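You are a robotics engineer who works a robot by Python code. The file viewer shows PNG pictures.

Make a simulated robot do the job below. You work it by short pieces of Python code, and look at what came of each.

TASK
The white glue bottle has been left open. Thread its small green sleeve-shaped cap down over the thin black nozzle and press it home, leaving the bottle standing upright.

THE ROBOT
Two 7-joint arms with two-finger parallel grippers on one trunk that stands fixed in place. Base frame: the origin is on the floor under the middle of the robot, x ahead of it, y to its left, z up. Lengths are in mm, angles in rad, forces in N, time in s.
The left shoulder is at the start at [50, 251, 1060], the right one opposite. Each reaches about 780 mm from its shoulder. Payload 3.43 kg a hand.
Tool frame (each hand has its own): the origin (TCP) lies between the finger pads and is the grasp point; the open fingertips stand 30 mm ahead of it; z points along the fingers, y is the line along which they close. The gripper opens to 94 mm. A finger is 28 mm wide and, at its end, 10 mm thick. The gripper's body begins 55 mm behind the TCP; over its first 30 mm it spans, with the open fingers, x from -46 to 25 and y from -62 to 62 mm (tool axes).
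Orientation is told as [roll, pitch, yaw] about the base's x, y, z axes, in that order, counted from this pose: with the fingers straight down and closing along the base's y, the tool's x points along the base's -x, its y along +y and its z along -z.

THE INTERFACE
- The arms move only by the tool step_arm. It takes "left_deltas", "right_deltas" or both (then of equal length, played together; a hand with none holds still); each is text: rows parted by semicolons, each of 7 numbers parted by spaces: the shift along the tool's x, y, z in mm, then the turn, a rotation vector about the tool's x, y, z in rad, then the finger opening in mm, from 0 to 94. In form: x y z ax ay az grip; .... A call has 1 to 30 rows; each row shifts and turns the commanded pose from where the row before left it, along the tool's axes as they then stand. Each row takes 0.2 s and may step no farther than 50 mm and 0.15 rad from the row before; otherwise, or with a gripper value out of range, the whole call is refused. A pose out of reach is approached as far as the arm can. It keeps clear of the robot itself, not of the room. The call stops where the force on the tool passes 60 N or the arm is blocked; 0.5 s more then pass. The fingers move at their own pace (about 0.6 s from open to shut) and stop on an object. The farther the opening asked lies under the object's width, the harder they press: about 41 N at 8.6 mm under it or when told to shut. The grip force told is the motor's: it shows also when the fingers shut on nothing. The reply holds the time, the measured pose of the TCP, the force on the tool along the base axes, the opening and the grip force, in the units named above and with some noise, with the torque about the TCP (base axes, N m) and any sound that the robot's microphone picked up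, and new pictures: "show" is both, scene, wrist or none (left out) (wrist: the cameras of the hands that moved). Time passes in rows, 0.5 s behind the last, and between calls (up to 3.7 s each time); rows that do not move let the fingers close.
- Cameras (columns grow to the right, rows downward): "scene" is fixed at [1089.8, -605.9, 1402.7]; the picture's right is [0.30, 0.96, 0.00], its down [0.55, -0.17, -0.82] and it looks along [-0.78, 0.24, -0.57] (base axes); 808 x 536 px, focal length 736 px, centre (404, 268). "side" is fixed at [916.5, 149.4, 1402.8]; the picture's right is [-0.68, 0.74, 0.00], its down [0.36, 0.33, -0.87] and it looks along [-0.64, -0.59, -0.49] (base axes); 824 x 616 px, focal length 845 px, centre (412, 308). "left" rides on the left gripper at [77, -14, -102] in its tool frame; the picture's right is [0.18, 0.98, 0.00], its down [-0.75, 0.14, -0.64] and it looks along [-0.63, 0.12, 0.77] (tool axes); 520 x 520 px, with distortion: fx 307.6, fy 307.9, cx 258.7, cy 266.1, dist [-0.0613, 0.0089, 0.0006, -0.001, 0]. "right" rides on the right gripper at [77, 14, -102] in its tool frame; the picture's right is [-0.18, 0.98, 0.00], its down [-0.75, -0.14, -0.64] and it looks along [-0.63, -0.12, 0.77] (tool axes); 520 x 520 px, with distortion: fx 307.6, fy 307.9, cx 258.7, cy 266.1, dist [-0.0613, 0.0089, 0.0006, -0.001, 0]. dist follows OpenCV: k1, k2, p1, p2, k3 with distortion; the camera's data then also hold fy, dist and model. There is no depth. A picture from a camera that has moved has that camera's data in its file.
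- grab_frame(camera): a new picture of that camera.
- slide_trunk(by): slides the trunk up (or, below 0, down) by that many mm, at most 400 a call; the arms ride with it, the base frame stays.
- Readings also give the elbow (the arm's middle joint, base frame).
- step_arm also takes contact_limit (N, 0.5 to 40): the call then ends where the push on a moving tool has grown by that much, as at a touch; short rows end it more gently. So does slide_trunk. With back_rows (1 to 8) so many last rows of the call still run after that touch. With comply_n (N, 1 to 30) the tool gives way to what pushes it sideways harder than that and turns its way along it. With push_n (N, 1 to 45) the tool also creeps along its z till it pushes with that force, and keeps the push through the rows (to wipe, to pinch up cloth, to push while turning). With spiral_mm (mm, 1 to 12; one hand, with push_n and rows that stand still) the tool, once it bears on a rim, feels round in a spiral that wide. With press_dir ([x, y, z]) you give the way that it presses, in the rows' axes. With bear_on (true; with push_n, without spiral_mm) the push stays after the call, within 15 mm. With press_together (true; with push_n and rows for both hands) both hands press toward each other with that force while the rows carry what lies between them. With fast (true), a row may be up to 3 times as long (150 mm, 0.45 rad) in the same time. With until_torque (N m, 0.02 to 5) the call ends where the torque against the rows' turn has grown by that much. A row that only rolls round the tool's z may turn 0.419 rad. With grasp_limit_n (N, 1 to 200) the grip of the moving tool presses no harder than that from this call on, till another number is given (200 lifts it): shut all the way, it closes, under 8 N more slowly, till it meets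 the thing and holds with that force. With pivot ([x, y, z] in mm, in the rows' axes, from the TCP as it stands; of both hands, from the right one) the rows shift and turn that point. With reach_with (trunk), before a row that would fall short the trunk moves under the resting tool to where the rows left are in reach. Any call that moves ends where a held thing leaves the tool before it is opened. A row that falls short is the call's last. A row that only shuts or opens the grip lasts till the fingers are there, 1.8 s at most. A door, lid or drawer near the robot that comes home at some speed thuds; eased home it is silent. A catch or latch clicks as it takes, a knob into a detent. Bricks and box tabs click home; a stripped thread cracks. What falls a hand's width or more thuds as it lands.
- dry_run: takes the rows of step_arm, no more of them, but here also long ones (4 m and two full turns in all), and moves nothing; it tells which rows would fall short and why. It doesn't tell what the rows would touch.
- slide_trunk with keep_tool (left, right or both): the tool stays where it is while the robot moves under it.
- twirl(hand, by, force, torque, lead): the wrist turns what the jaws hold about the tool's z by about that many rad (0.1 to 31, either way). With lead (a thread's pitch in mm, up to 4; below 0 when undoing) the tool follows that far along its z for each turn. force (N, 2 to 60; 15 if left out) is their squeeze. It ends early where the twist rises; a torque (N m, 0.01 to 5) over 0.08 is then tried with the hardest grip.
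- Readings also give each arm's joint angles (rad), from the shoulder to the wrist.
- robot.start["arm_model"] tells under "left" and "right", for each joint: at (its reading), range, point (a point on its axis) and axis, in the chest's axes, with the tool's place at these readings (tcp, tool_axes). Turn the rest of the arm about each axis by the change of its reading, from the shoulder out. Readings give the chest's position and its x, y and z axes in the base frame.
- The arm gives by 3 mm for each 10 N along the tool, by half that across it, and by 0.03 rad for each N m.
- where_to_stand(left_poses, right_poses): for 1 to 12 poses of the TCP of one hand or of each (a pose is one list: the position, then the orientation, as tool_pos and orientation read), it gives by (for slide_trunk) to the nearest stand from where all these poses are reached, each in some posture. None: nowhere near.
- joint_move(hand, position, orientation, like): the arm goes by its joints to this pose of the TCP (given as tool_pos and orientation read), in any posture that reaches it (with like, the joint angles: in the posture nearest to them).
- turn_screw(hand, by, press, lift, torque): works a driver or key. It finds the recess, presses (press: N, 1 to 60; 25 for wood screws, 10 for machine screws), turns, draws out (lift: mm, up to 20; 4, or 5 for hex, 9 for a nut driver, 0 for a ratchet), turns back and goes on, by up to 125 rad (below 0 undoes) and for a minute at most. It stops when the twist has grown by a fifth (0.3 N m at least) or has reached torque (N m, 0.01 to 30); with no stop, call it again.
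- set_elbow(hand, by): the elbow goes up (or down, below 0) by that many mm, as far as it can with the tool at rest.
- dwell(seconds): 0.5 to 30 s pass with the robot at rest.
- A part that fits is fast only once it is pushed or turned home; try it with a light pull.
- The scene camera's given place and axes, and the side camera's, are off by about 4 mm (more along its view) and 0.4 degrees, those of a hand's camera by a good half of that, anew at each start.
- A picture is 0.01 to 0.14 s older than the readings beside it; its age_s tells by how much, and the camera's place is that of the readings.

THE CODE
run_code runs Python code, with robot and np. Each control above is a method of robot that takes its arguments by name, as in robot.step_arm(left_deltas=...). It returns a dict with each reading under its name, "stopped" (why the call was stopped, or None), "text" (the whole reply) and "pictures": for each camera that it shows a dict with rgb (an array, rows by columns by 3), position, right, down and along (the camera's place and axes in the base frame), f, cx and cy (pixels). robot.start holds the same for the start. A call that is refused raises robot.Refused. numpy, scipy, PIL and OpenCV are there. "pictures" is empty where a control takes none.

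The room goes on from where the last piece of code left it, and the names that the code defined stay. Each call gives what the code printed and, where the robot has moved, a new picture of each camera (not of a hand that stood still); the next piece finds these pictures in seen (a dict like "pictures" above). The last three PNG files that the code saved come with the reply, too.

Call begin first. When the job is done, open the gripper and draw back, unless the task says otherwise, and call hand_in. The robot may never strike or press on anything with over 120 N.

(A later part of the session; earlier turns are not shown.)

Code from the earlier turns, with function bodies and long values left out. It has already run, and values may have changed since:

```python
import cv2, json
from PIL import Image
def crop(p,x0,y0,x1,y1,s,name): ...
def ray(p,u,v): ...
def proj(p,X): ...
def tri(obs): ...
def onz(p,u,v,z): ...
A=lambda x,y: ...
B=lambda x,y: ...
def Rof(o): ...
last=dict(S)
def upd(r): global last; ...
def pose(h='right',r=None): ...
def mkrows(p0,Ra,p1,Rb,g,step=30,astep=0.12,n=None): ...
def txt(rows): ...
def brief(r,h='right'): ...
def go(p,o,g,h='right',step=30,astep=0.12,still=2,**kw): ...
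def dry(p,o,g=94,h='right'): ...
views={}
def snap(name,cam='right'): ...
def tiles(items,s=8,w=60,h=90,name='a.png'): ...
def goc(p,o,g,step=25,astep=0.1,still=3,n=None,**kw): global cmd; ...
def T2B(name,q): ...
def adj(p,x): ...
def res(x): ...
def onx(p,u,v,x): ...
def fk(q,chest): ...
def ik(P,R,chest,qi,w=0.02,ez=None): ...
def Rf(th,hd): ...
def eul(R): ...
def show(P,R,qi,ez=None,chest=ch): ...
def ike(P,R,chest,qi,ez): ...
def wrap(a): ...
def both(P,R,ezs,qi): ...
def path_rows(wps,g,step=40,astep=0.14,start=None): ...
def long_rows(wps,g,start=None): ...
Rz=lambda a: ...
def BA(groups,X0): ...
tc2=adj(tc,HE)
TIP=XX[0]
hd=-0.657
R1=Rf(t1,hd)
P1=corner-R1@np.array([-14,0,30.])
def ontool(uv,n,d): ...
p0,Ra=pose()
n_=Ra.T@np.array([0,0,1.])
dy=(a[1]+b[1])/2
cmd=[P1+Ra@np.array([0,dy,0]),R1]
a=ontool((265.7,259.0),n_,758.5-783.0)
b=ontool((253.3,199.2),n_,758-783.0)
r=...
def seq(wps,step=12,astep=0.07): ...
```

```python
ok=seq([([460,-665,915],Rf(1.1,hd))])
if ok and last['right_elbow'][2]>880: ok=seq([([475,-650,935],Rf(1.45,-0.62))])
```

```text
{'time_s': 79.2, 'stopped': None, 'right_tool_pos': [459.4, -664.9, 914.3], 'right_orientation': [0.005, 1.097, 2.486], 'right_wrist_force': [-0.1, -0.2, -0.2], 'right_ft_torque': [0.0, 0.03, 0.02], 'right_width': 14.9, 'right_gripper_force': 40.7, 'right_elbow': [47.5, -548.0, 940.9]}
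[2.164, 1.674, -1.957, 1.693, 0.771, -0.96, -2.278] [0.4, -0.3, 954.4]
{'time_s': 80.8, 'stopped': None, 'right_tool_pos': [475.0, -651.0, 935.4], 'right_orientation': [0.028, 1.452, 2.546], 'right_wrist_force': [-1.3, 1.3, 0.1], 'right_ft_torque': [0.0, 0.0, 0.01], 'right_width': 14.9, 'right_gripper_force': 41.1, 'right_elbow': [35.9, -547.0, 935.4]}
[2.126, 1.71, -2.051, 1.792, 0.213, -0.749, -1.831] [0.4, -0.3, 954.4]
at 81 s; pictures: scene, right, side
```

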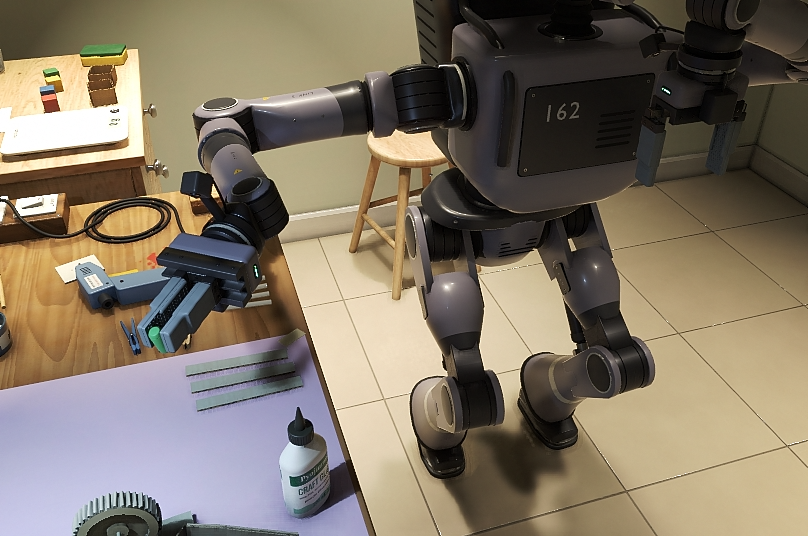

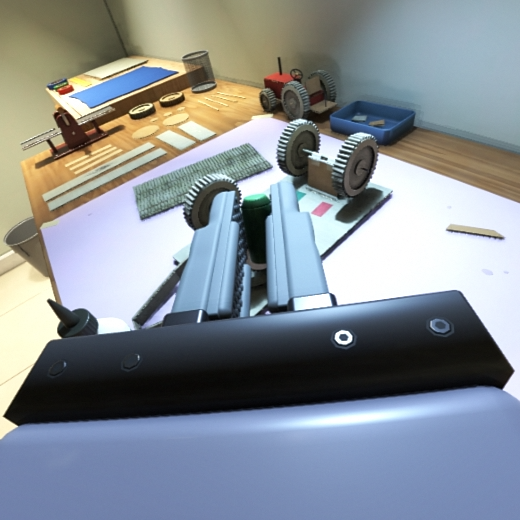

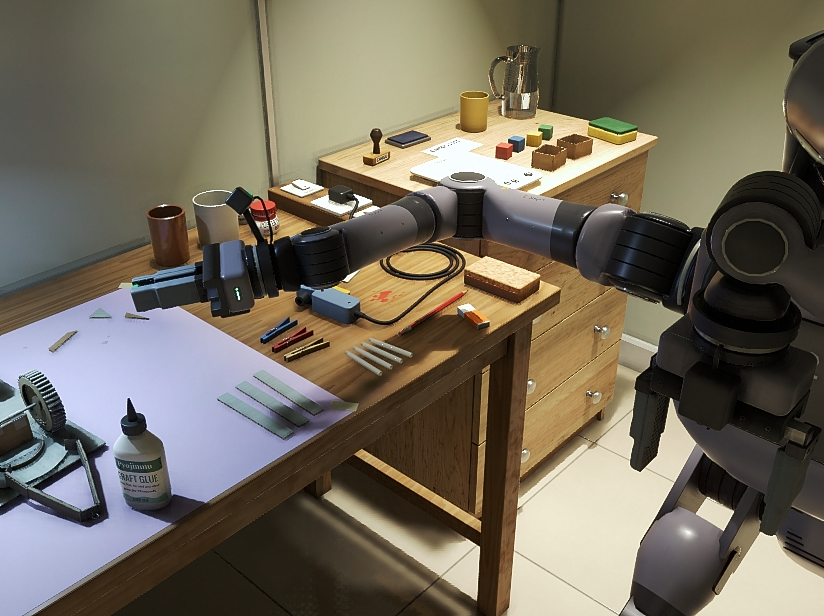

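```python
T2=np.pi/2+np.radians(12.7);H2=-0.45
R2=Rf(T2,H2);bot_t=np.array([-20.7,0,21.0])
Ph=TIP+[0,0,25.]-R2@bot_t;print(Ph)
print(robot.dry_run(right_deltas=txt(long_rows([([490,-630,945],Rf(T2,-0.55)),(Ph+[0,0,8],R2),(Ph,R2),(Ph-[0,0,60],R2)],0)))['text'])
ok=seq([([490,-630,945],Rf(T2,-0.55))])
if ok and last['right_elbow'][2]>860:
    ok=seq([(Ph+[0,0,8],R2)],step=10)
    if ok: goc(Ph,R2,0,step=4,still=4)
p=snap('h1');ps=snap('sh1','side');pc=snap('sch1','scene')
tiles([(ps,(135,395)),(pc,(298,400))],s=10,w=64,h=90,name='b.png')
tiles([(p,(258,255))],s=7,w=110,h=140)
```

```text
[ 564.0214 -536.8686  930.4219]
every row is in reach
{'time_s': 82.4, 'stopped': None, 'right_tool_pos': [491.3, -630.7, 944.7], 'right_orientation': [3.118, 1.347, -0.578], 'right_wrist_force': [0.2, 0.2, 0.0], 'right_ft_torque': [0.02, 0.02, -0.02], 'right_width': 14.9, 'right_gripper_force': 40.8, 'right_elbow': [47.3, -548.2, 936.8]}
[2.117, 1.658, -2.246, 1.761, -0.541, -0.756, -1.141] [0.4, -0.3, 954.4]
{'time_s': 85.5, 'stopped': None, 'right_tool_pos': [565.6, -537.4, 937.3], 'right_orientation': [3.124, 1.35, -0.47], 'right_wrist_force': [0.2, -0.2, 0.7], 'right_ft_torque': [0.04, 0.01, -0.03], 'right_width': 14.9, 'right_gripper_force': 41.5, 'right_elbow': [130.2, -539.2, 965.6]}
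[1.932, 1.349, -2.164, 1.744, -0.449, -0.937, -1.075] [-1.1, 0.5, 948.1]
{'time_s': 86.7, 'stopped': None, 'right_tool_pos': [565.6, -538.8, 930.0], 'right_orientation': [3.125, 1.35, -0.468], 'right_wrist_force': [-0.3, -0.7, 0.8], 'right_ft_torque': [-0.03, 0.0, -0.05], 'right_width': 14.9, 'right_gripper_force': 40.9, 'right_elbow': [129.1, -538.0, 965.3]}
origin 103 350
origin 266 355
origin 203 185
at 87 s; pictures: scene, right, side, b.png, a.png
```

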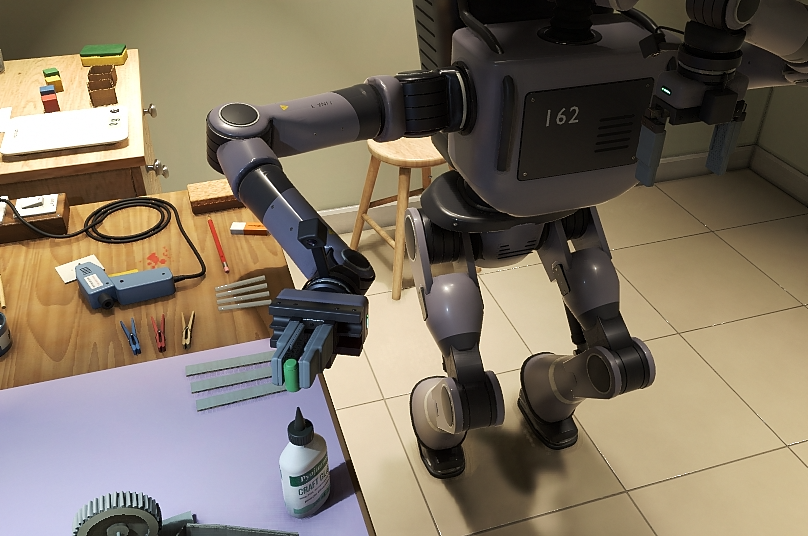

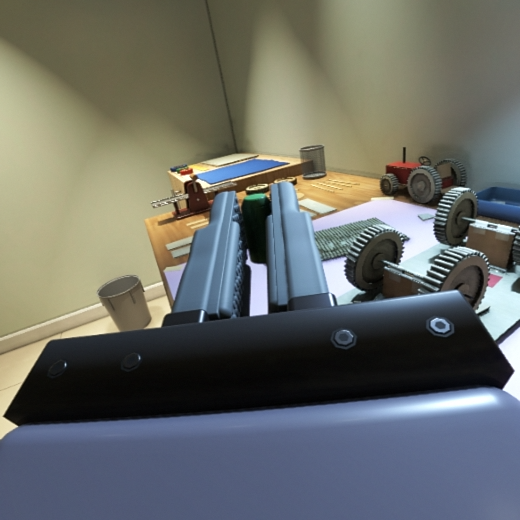

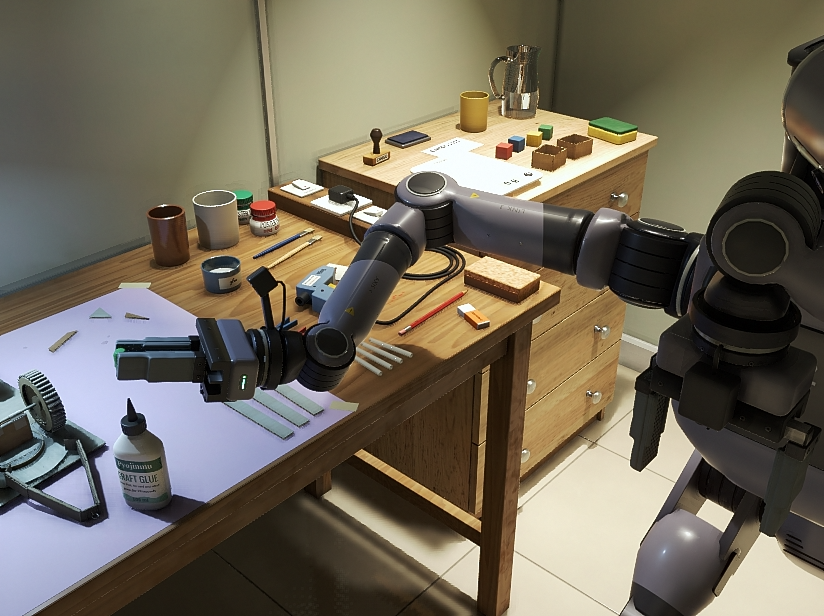

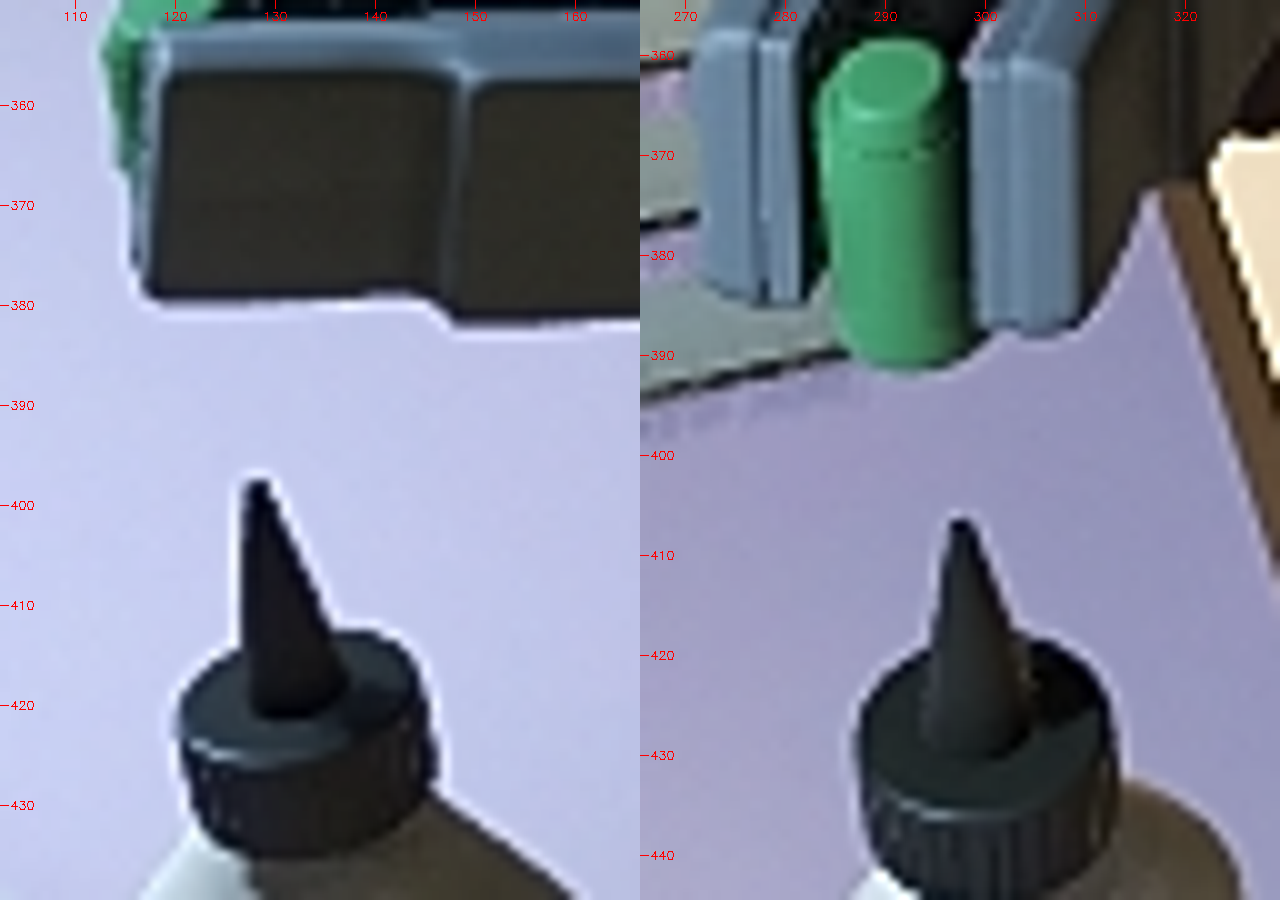

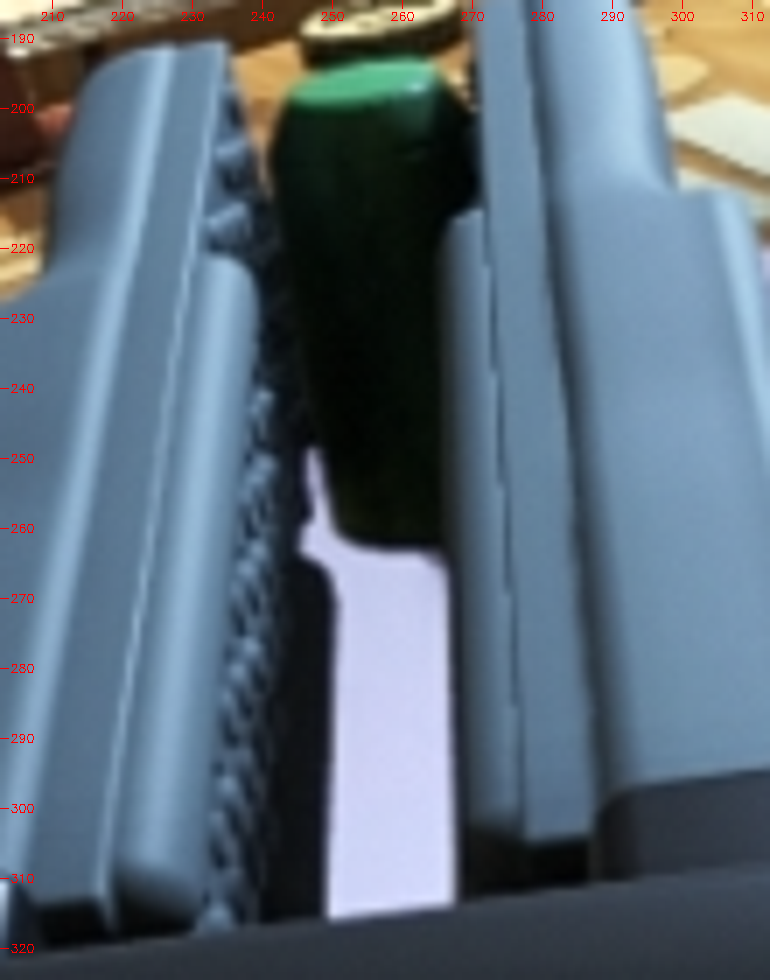

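```python
def avg(name,cam,n=4):
    ps=[robot.grab_frame(camera=cam)['pictures'][cam] for i in range(n)]
    p=dict(ps[0]);p['rgb']=np.mean([q['rgb'] for q in ps],0).round().astype(np.uint8);views[name]=p;return p
ps=avg('sh1','side');pc=avg('sch1','scene')
tipF,e=tri([(pc,297.6,407.0),(ps,128.0,398.1)]);print(tipF,e)
baseF,e=tri([(pc,299.6,427.2),(ps,132.3,418.4)]);print(baseF,e)
def marks(p,box,s,pts,gamma=1.0):
    x0,y0,x1,y1=box
    im=np.array(Image.fromarray(p['rgb']).crop(box).resize(((x1-x0)*s,(y1-y0)*s),Image.BICUBIC))
    im=(255*(im/255.)**gamma).astype(np.uint8)
    for x in range((x0//10+1)*10,x1,10):
        X=int((x-x0+.5)*s);cv2.line(im,(X,0),(X,8),(255,0,0),1);cv2.putText(im,str(x),(X-12,20),0,0.4,(255,0,0),1)
    for y in range((y0//10+1)*10,y1,10):
        Y=int((y-y0+.5)*s);cv2.line(im,(0,Y),(8,Y),(255,0,0),1);cv2.putText(im,str(y),(10,Y+4),0,0.4,(255,0,0),1)
    for u,v in pts: cv2.circle(im,(int((u-x0+.5)*s),int((v-y0+.5)*s)),1,(255,0,0),-1)
    return im
def ring(c,r,n=28): return [np.array(c)+r*np.array([np.cos(a),np.sin(a),0]) for a in np.linspace(0,2*np.pi,n,endpoint=False)]
def model(p,gap,off=np.zeros(3),L=31):
    b=tipF+[0,0,gap]+off
    X=ring(b,7.8)+ring(b+[0,0,L-3],7.2)+ring(b+[0,0,L],5)+[b,b+[0,0,L],tipF,baseF]+ring(baseF,12.5)
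    pp=np.array([proj(p,x) for x in X])
    corr=np.array((297.6,407.0) if p['f']<800 else (128.0,398.1))-proj(p,tipF)
    return pp+corr
Image.fromarray(np.hstack([marks(ps,(103,338,153,438),11,model(ps,25)),marks(pc,(270,345,320,445),11,model(pc,25))])).save('a.png')
Image.fromarray(np.hstack([marks(ps,(103,338,138,378),18,[]),marks(pc,(275,353,310,393),18,[])])).save('b.png')
```

```text
[ 583.4771 -555.0999  889.5599] [1.66, 1.66]
[ 583.3404 -555.5395  862.4826] [1.17, 1.17]
at 87 s; pictures: a.png, b.png
```

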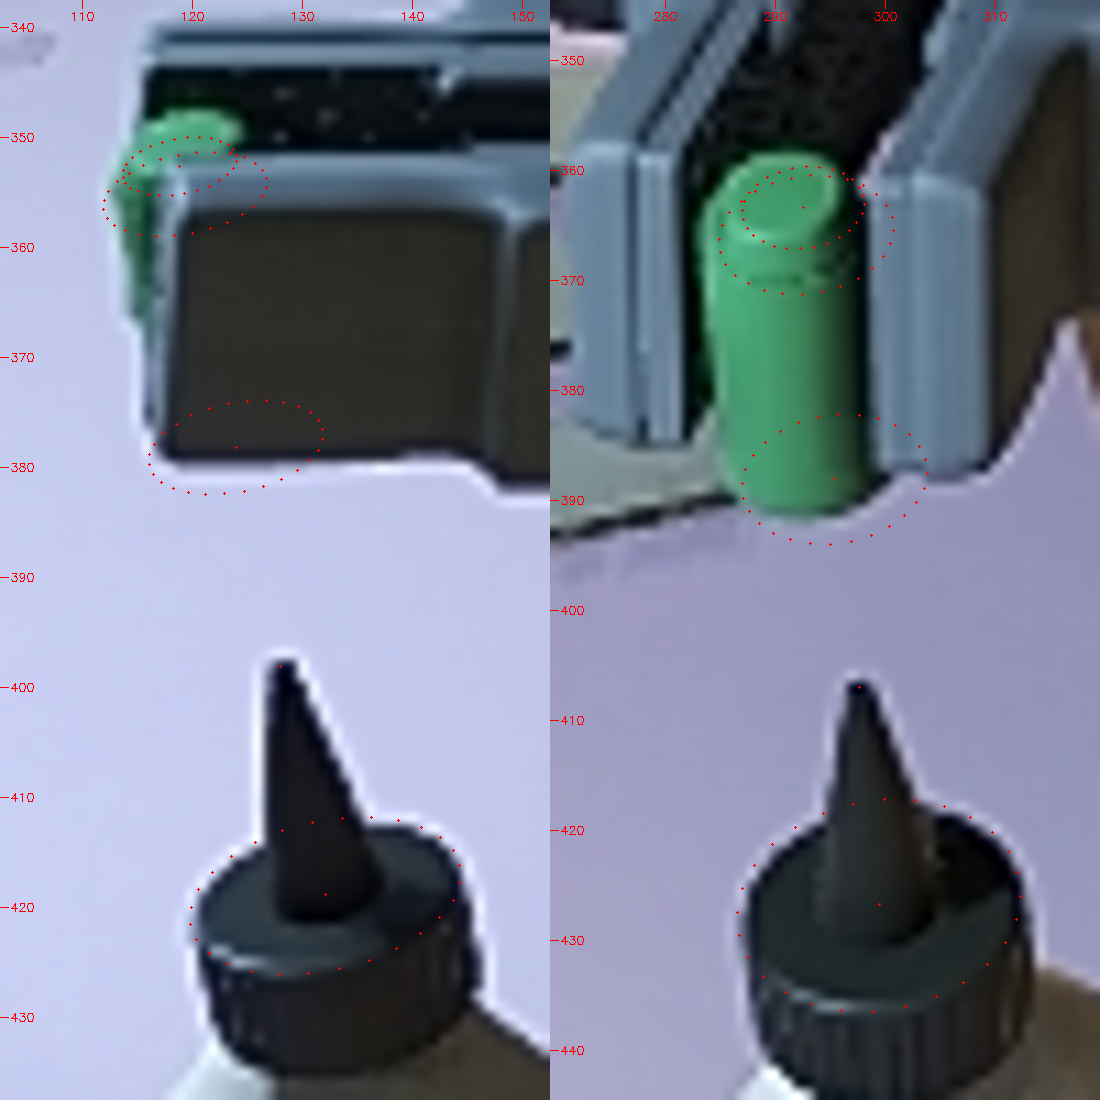

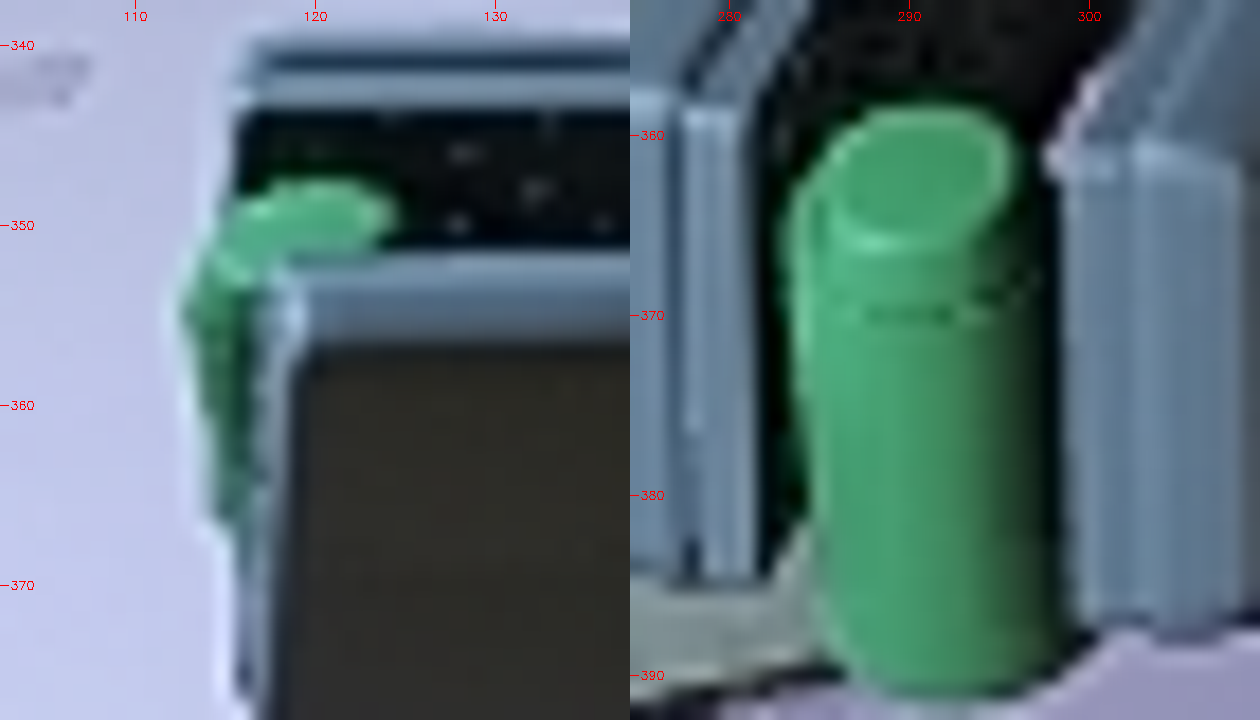

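```python
topF,e=tri([(pc,290.5,362.3),(ps,119.3,350.3)]);d=topF-tipF;print(d,e)
print('bot ray at z',onz(pc,293.0,385.5,topF[2]-30)-onz(pc,297.6,407.0,tipF[2]))
print('top ray at z',onz(pc,290.5,362.3,topF[2])-onz(pc,297.6,407.0,tipF[2]))
p0,Ra=pose();print('axis now',Ra@np.array([0.976,0,0.219]))
goc(cmd[0]+[-d[0],-d[1],0],R2,0,still=1)
goc(cmd[0]+[0,0,-18],R2,0,step=3,still=4,contact_limit=3)
ps=avg('sh2','side');pc=avg('sch2','scene');p=snap('h2')
gap=d[2]-30-18;print(gap)
Image.fromarray(np.hstack([marks(ps,(105,355,150,430),14,model(ps,gap,L=30)),marks(pc,(275,365,320,440),14,model(pc,gap,L=30))])).save('a.png')
tiles([(p,(258,255))],s=7,w=110,h=140,name='b.png')
```

```text
[-1.4474 -1.671  56.9638] [1.23, 1.23]
bot ray at z [-1.9576 -1.7372 26.9638]
top ray at z [-0.9578 -1.6017 56.9638]
axis now [0.0016 0.0033 1.0003]
{'time_s': 87.2, 'stopped': None, 'right_tool_pos': [566.7, -537.2, 929.8], 'right_orientation': [3.127, 1.349, -0.467], 'right_wrist_force': [-0.7, -0.8, 0.6], 'right_ft_torque': [-0.01, -0.02, 0.0], 'right_width': 14.9, 'right_gripper_force': 40.6, 'right_elbow': [133.0, -534.7, 960.3]}
{'time_s': 89.4, 'stopped': None, 'right_tool_pos': [566.1, -537.2, 912.6], 'right_orientation': [3.126, 1.351, -0.468], 'right_wrist_force': [-0.5, -0.9, -0.3], 'right_ft_torque': [0.02, 0.0, 0.0], 'right_width': 14.9, 'right_gripper_force': 41.1, 'right_elbow': [137.0, -537.4, 958.9]}
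8.963840168825527
origin 203 185
at 89 s; pictures: scene, right, side, a.png, b.png
```

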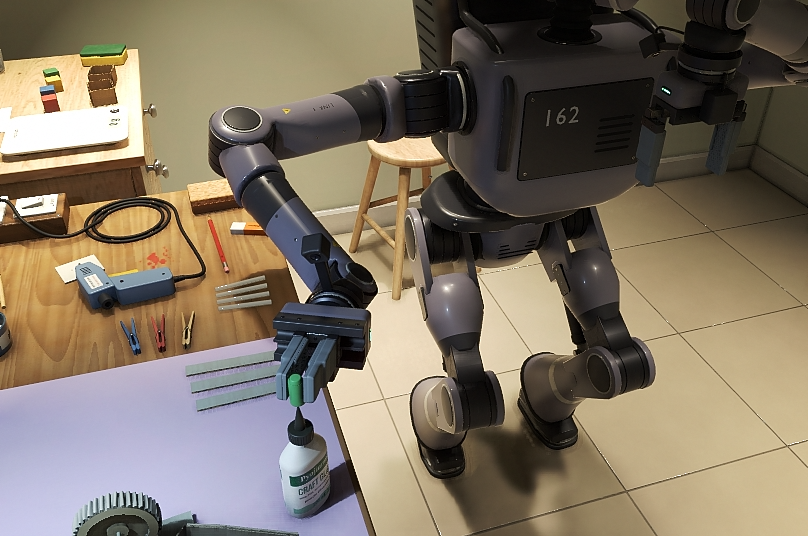

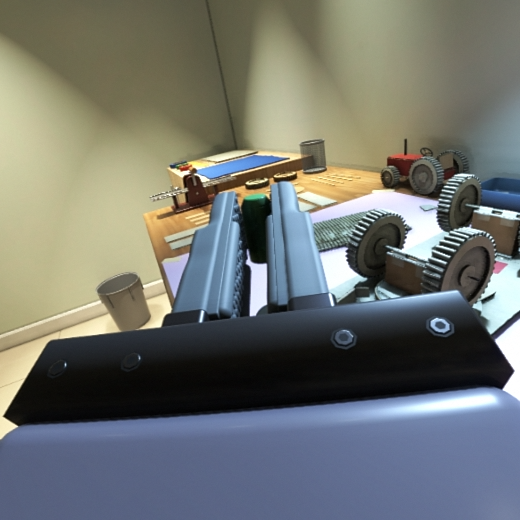

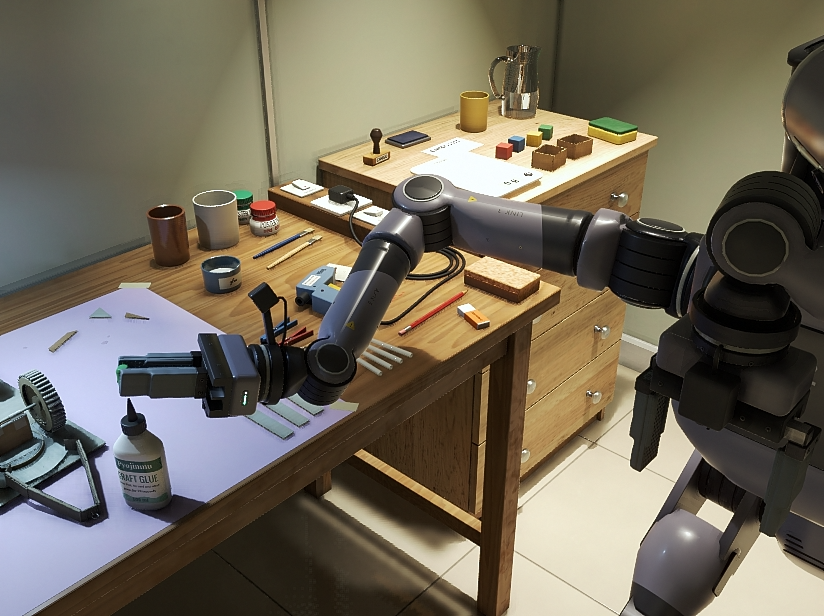

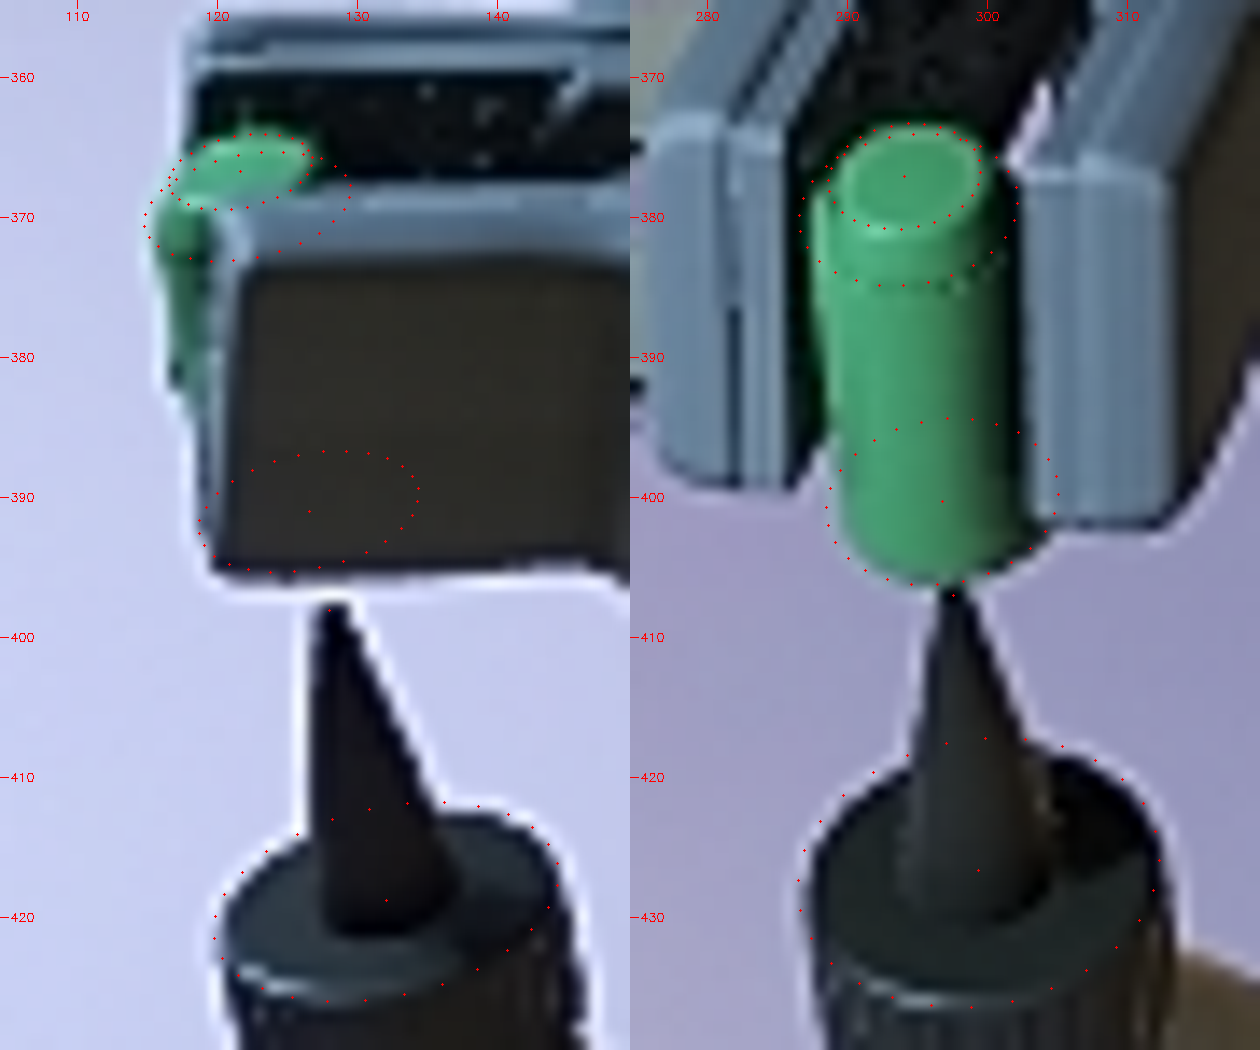

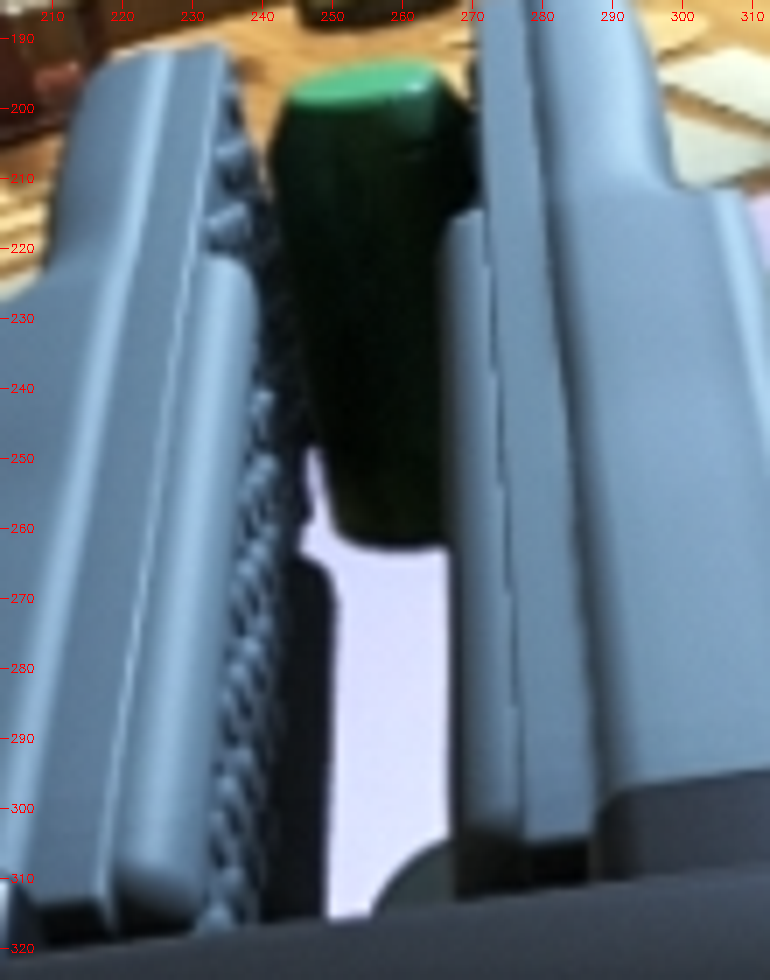

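```python
Phov=cmd[0].copy()
goc(Phov+[0,0,-22],R2,0,step=1.5,still=4,contact_limit=3)
ps=avg('sh3','side');pc=avg('sch3','scene');p=snap('h3')
g3=gap-22
Image.fromarray(np.hstack([marks(ps,(108,370,153,445),14,model(ps,g3,L=30)),marks(pc,(277,378,322,453),14,model(pc,g3,L=30))])).save('a.png')
tiles([(p,(258,255))],s=7,w=110,h=140,name='b.png')
```

```text
{'time_s': 93.4, 'stopped': None, 'right_tool_pos': [568.2, -537.4, 890.5], 'right_orientation': [3.126, 1.351, -0.468], 'right_wrist_force': [0.2, -0.5, 0.3], 'right_ft_torque': [0.01, 0.02, 0.0], 'right_width': 14.9, 'right_gripper_force': 41.0, 'right_elbow': [139.1, -535.0, 954.1]}
origin 203 185
at 93 s; pictures: scene, right, side, a.png, b.png
```

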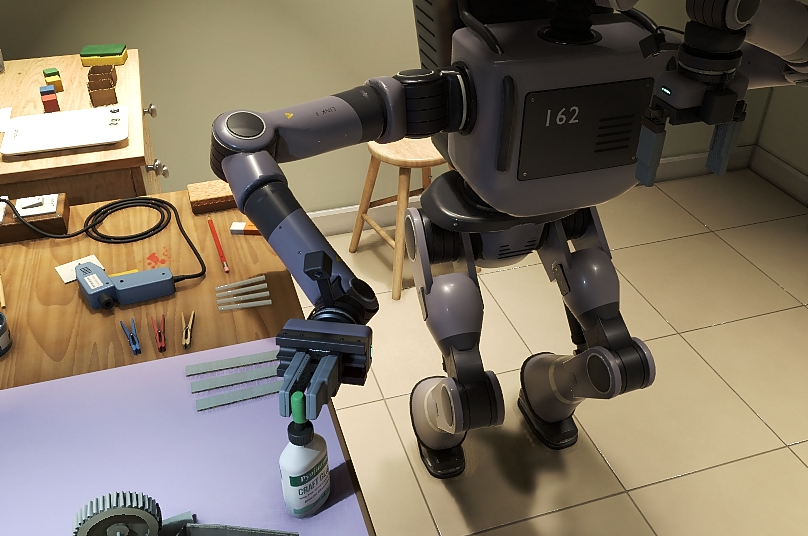

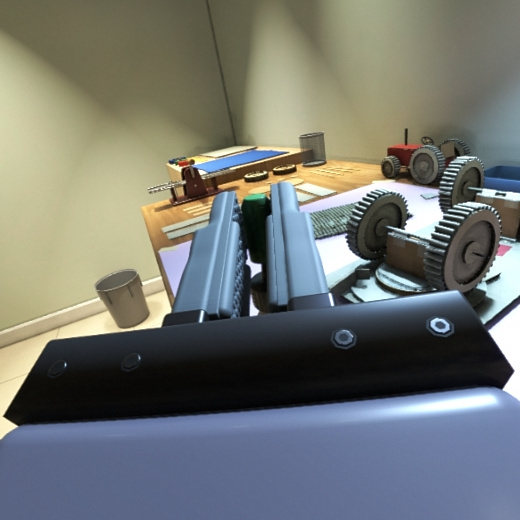

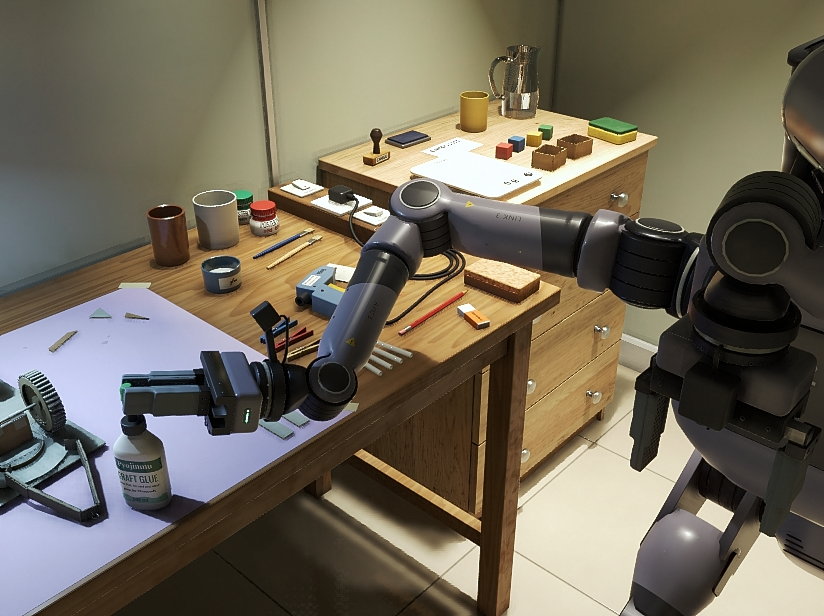

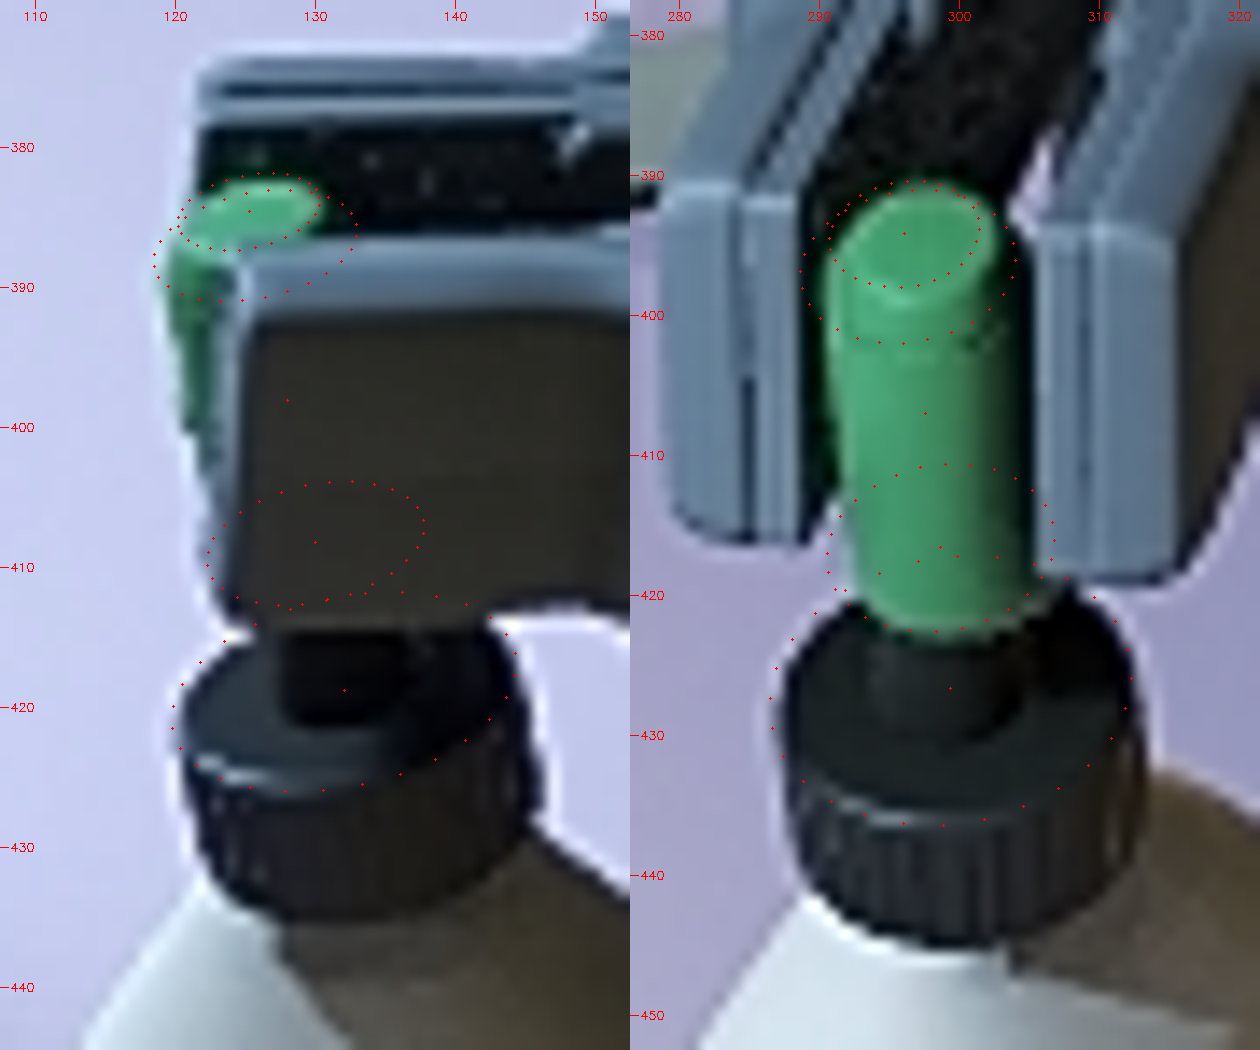

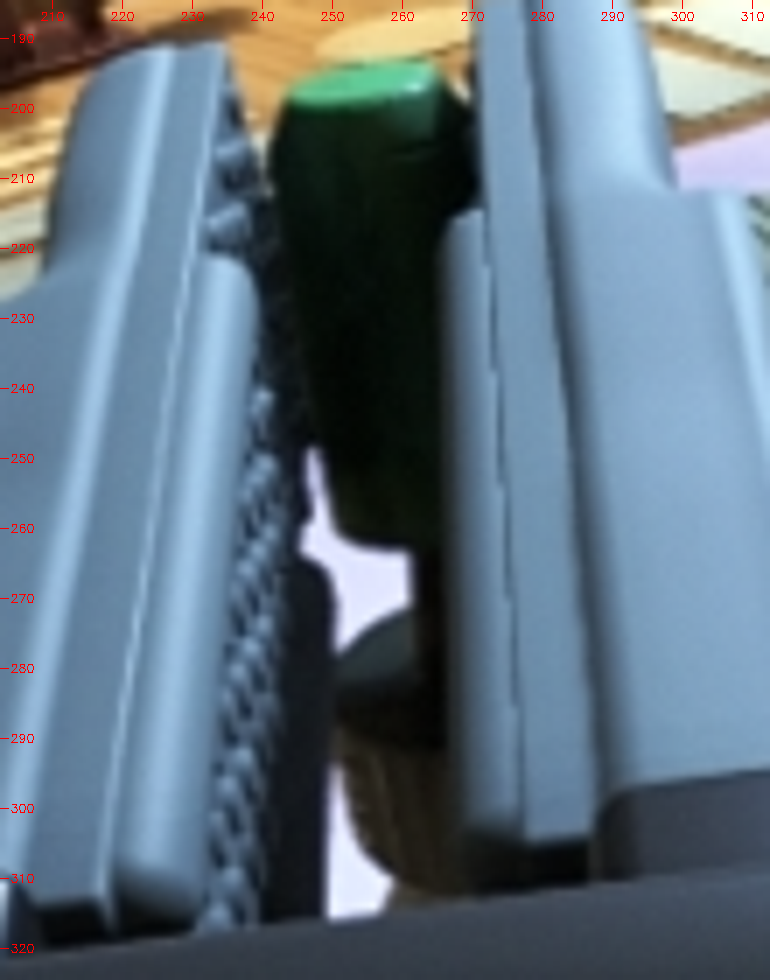

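```python
axis_t=np.array([0.976,0,0.219]);c=bot_t-13.8*axis_t
print(proj(tc2,c+[0,-5.3,0]),proj(tc2,bot_t+[0,-7.6,0]),proj(tc2,c+[0,-12.3,0]))
goc(cmd[0]+R2@np.array([0,0.7,0]),R2,0,still=2)
Pline=cmd[0].copy()
r=goc(Pline+[0,0,-16],R2,0,step=0.8,still=3,contact_limit=4)
if r['stopped']:
    cmd=[np.array([Pline[0],Pline[1],r['right_tool_pos'][2]]),R2]
ps=avg('sh4','side');pc=avg('sch4','scene');p=snap('h4')
g4=-27.1
Image.fromarray(np.hstack([marks(ps,(108,375,153,450),14,model(ps,g4,L=30)),marks(pc,(277,383,322,458),14,model(pc,g4,L=30))])).save('a.png')
Image.fromarray(marks(p,(215,185,305,320),8,[],0.6)).save('b.png')
```

```text
[260.0135 281.8477] [250.7799 259.2613] [247.0078 283.5957]
{'time_s': 94.1, 'stopped': None, 'right_tool_pos': [568.1, -537.5, 890.6], 'right_orientation': [3.126, 1.351, -0.468], 'right_wrist_force': [-0.6, -0.3, -0.9], 'right_ft_torque': [0.0, 0.02, 0.0], 'right_width': 14.9, 'right_gripper_force': 40.6, 'right_elbow': [139.1, -535.0, 954.1]}
{'time_s': 98.8, 'stopped': "stopped in row 21 (right hand): the force on the tool changed by as much as was asked; the commanded pose now lies on the row's line, as far along as the tool got", 'right_tool_pos': [566.4, -537.9, 877.5], 'right_orientation': [3.126, 1.343, -0.468], 'right_wrist_force': [-0.1, -0.2, -0.1], 'right_ft_torque': [0.04, -0.02, 0.01], 'right_width': 14.9, 'right_gripper_force': 41.1, 'right_elbow': [144.7, -531.6, 953.1]}
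time_s: 98.8
left_tool_pos: [402.9, -15.9, 988.4]
left_orientation: [0.001, 0.0, -0.001]
left_wrist_force: [0.4, -0.4, -0.3]
left_ft_torque: [-0.01, 0.03, 0.0]
left_width: 94.3
left_gripper_force: 0.1
left_joint angles: [1.972, 0.021, -1.302, 1.239, -1.257, 1.946, -1.808]
left_elbow: [322.5, 237.1, 1068.7]
right_tool_pos: [566.4, -537.9, 877.5]
right_orientation: [3.126, 1.343, -0.468]
right_wrist_force: [-0.1, -0.2, -0.1]
right_ft_torque: [0.04, -0.02, 0.01]
right_width: 14.9
right_gripper_force: 41.1
right_joint angles: [1.716, 1.299, -2.126, 1.679, -0.593, -1.031, -0.901]
right_elbow: [144.7, -531.6, 953.1]
right joints allow a turn about the tool's z of: [4.014, -2.094]
trunk travel left (down, up): [-163.0, 269.0]
chest position: [-0.6, 1.8, 947.1]
chest axes: [[1.0, 0.0, 0.0], [0.0, 1.0, -0.0001], [0.0, 0.0001, 1.0]]
stopped in row 21 (right hand): the force on the tool changed by as much as was asked; the commanded pose now lies on the row's line, as far along as the tool got
at 99 s; pictures: scene, right, side, a.png, b.png
```

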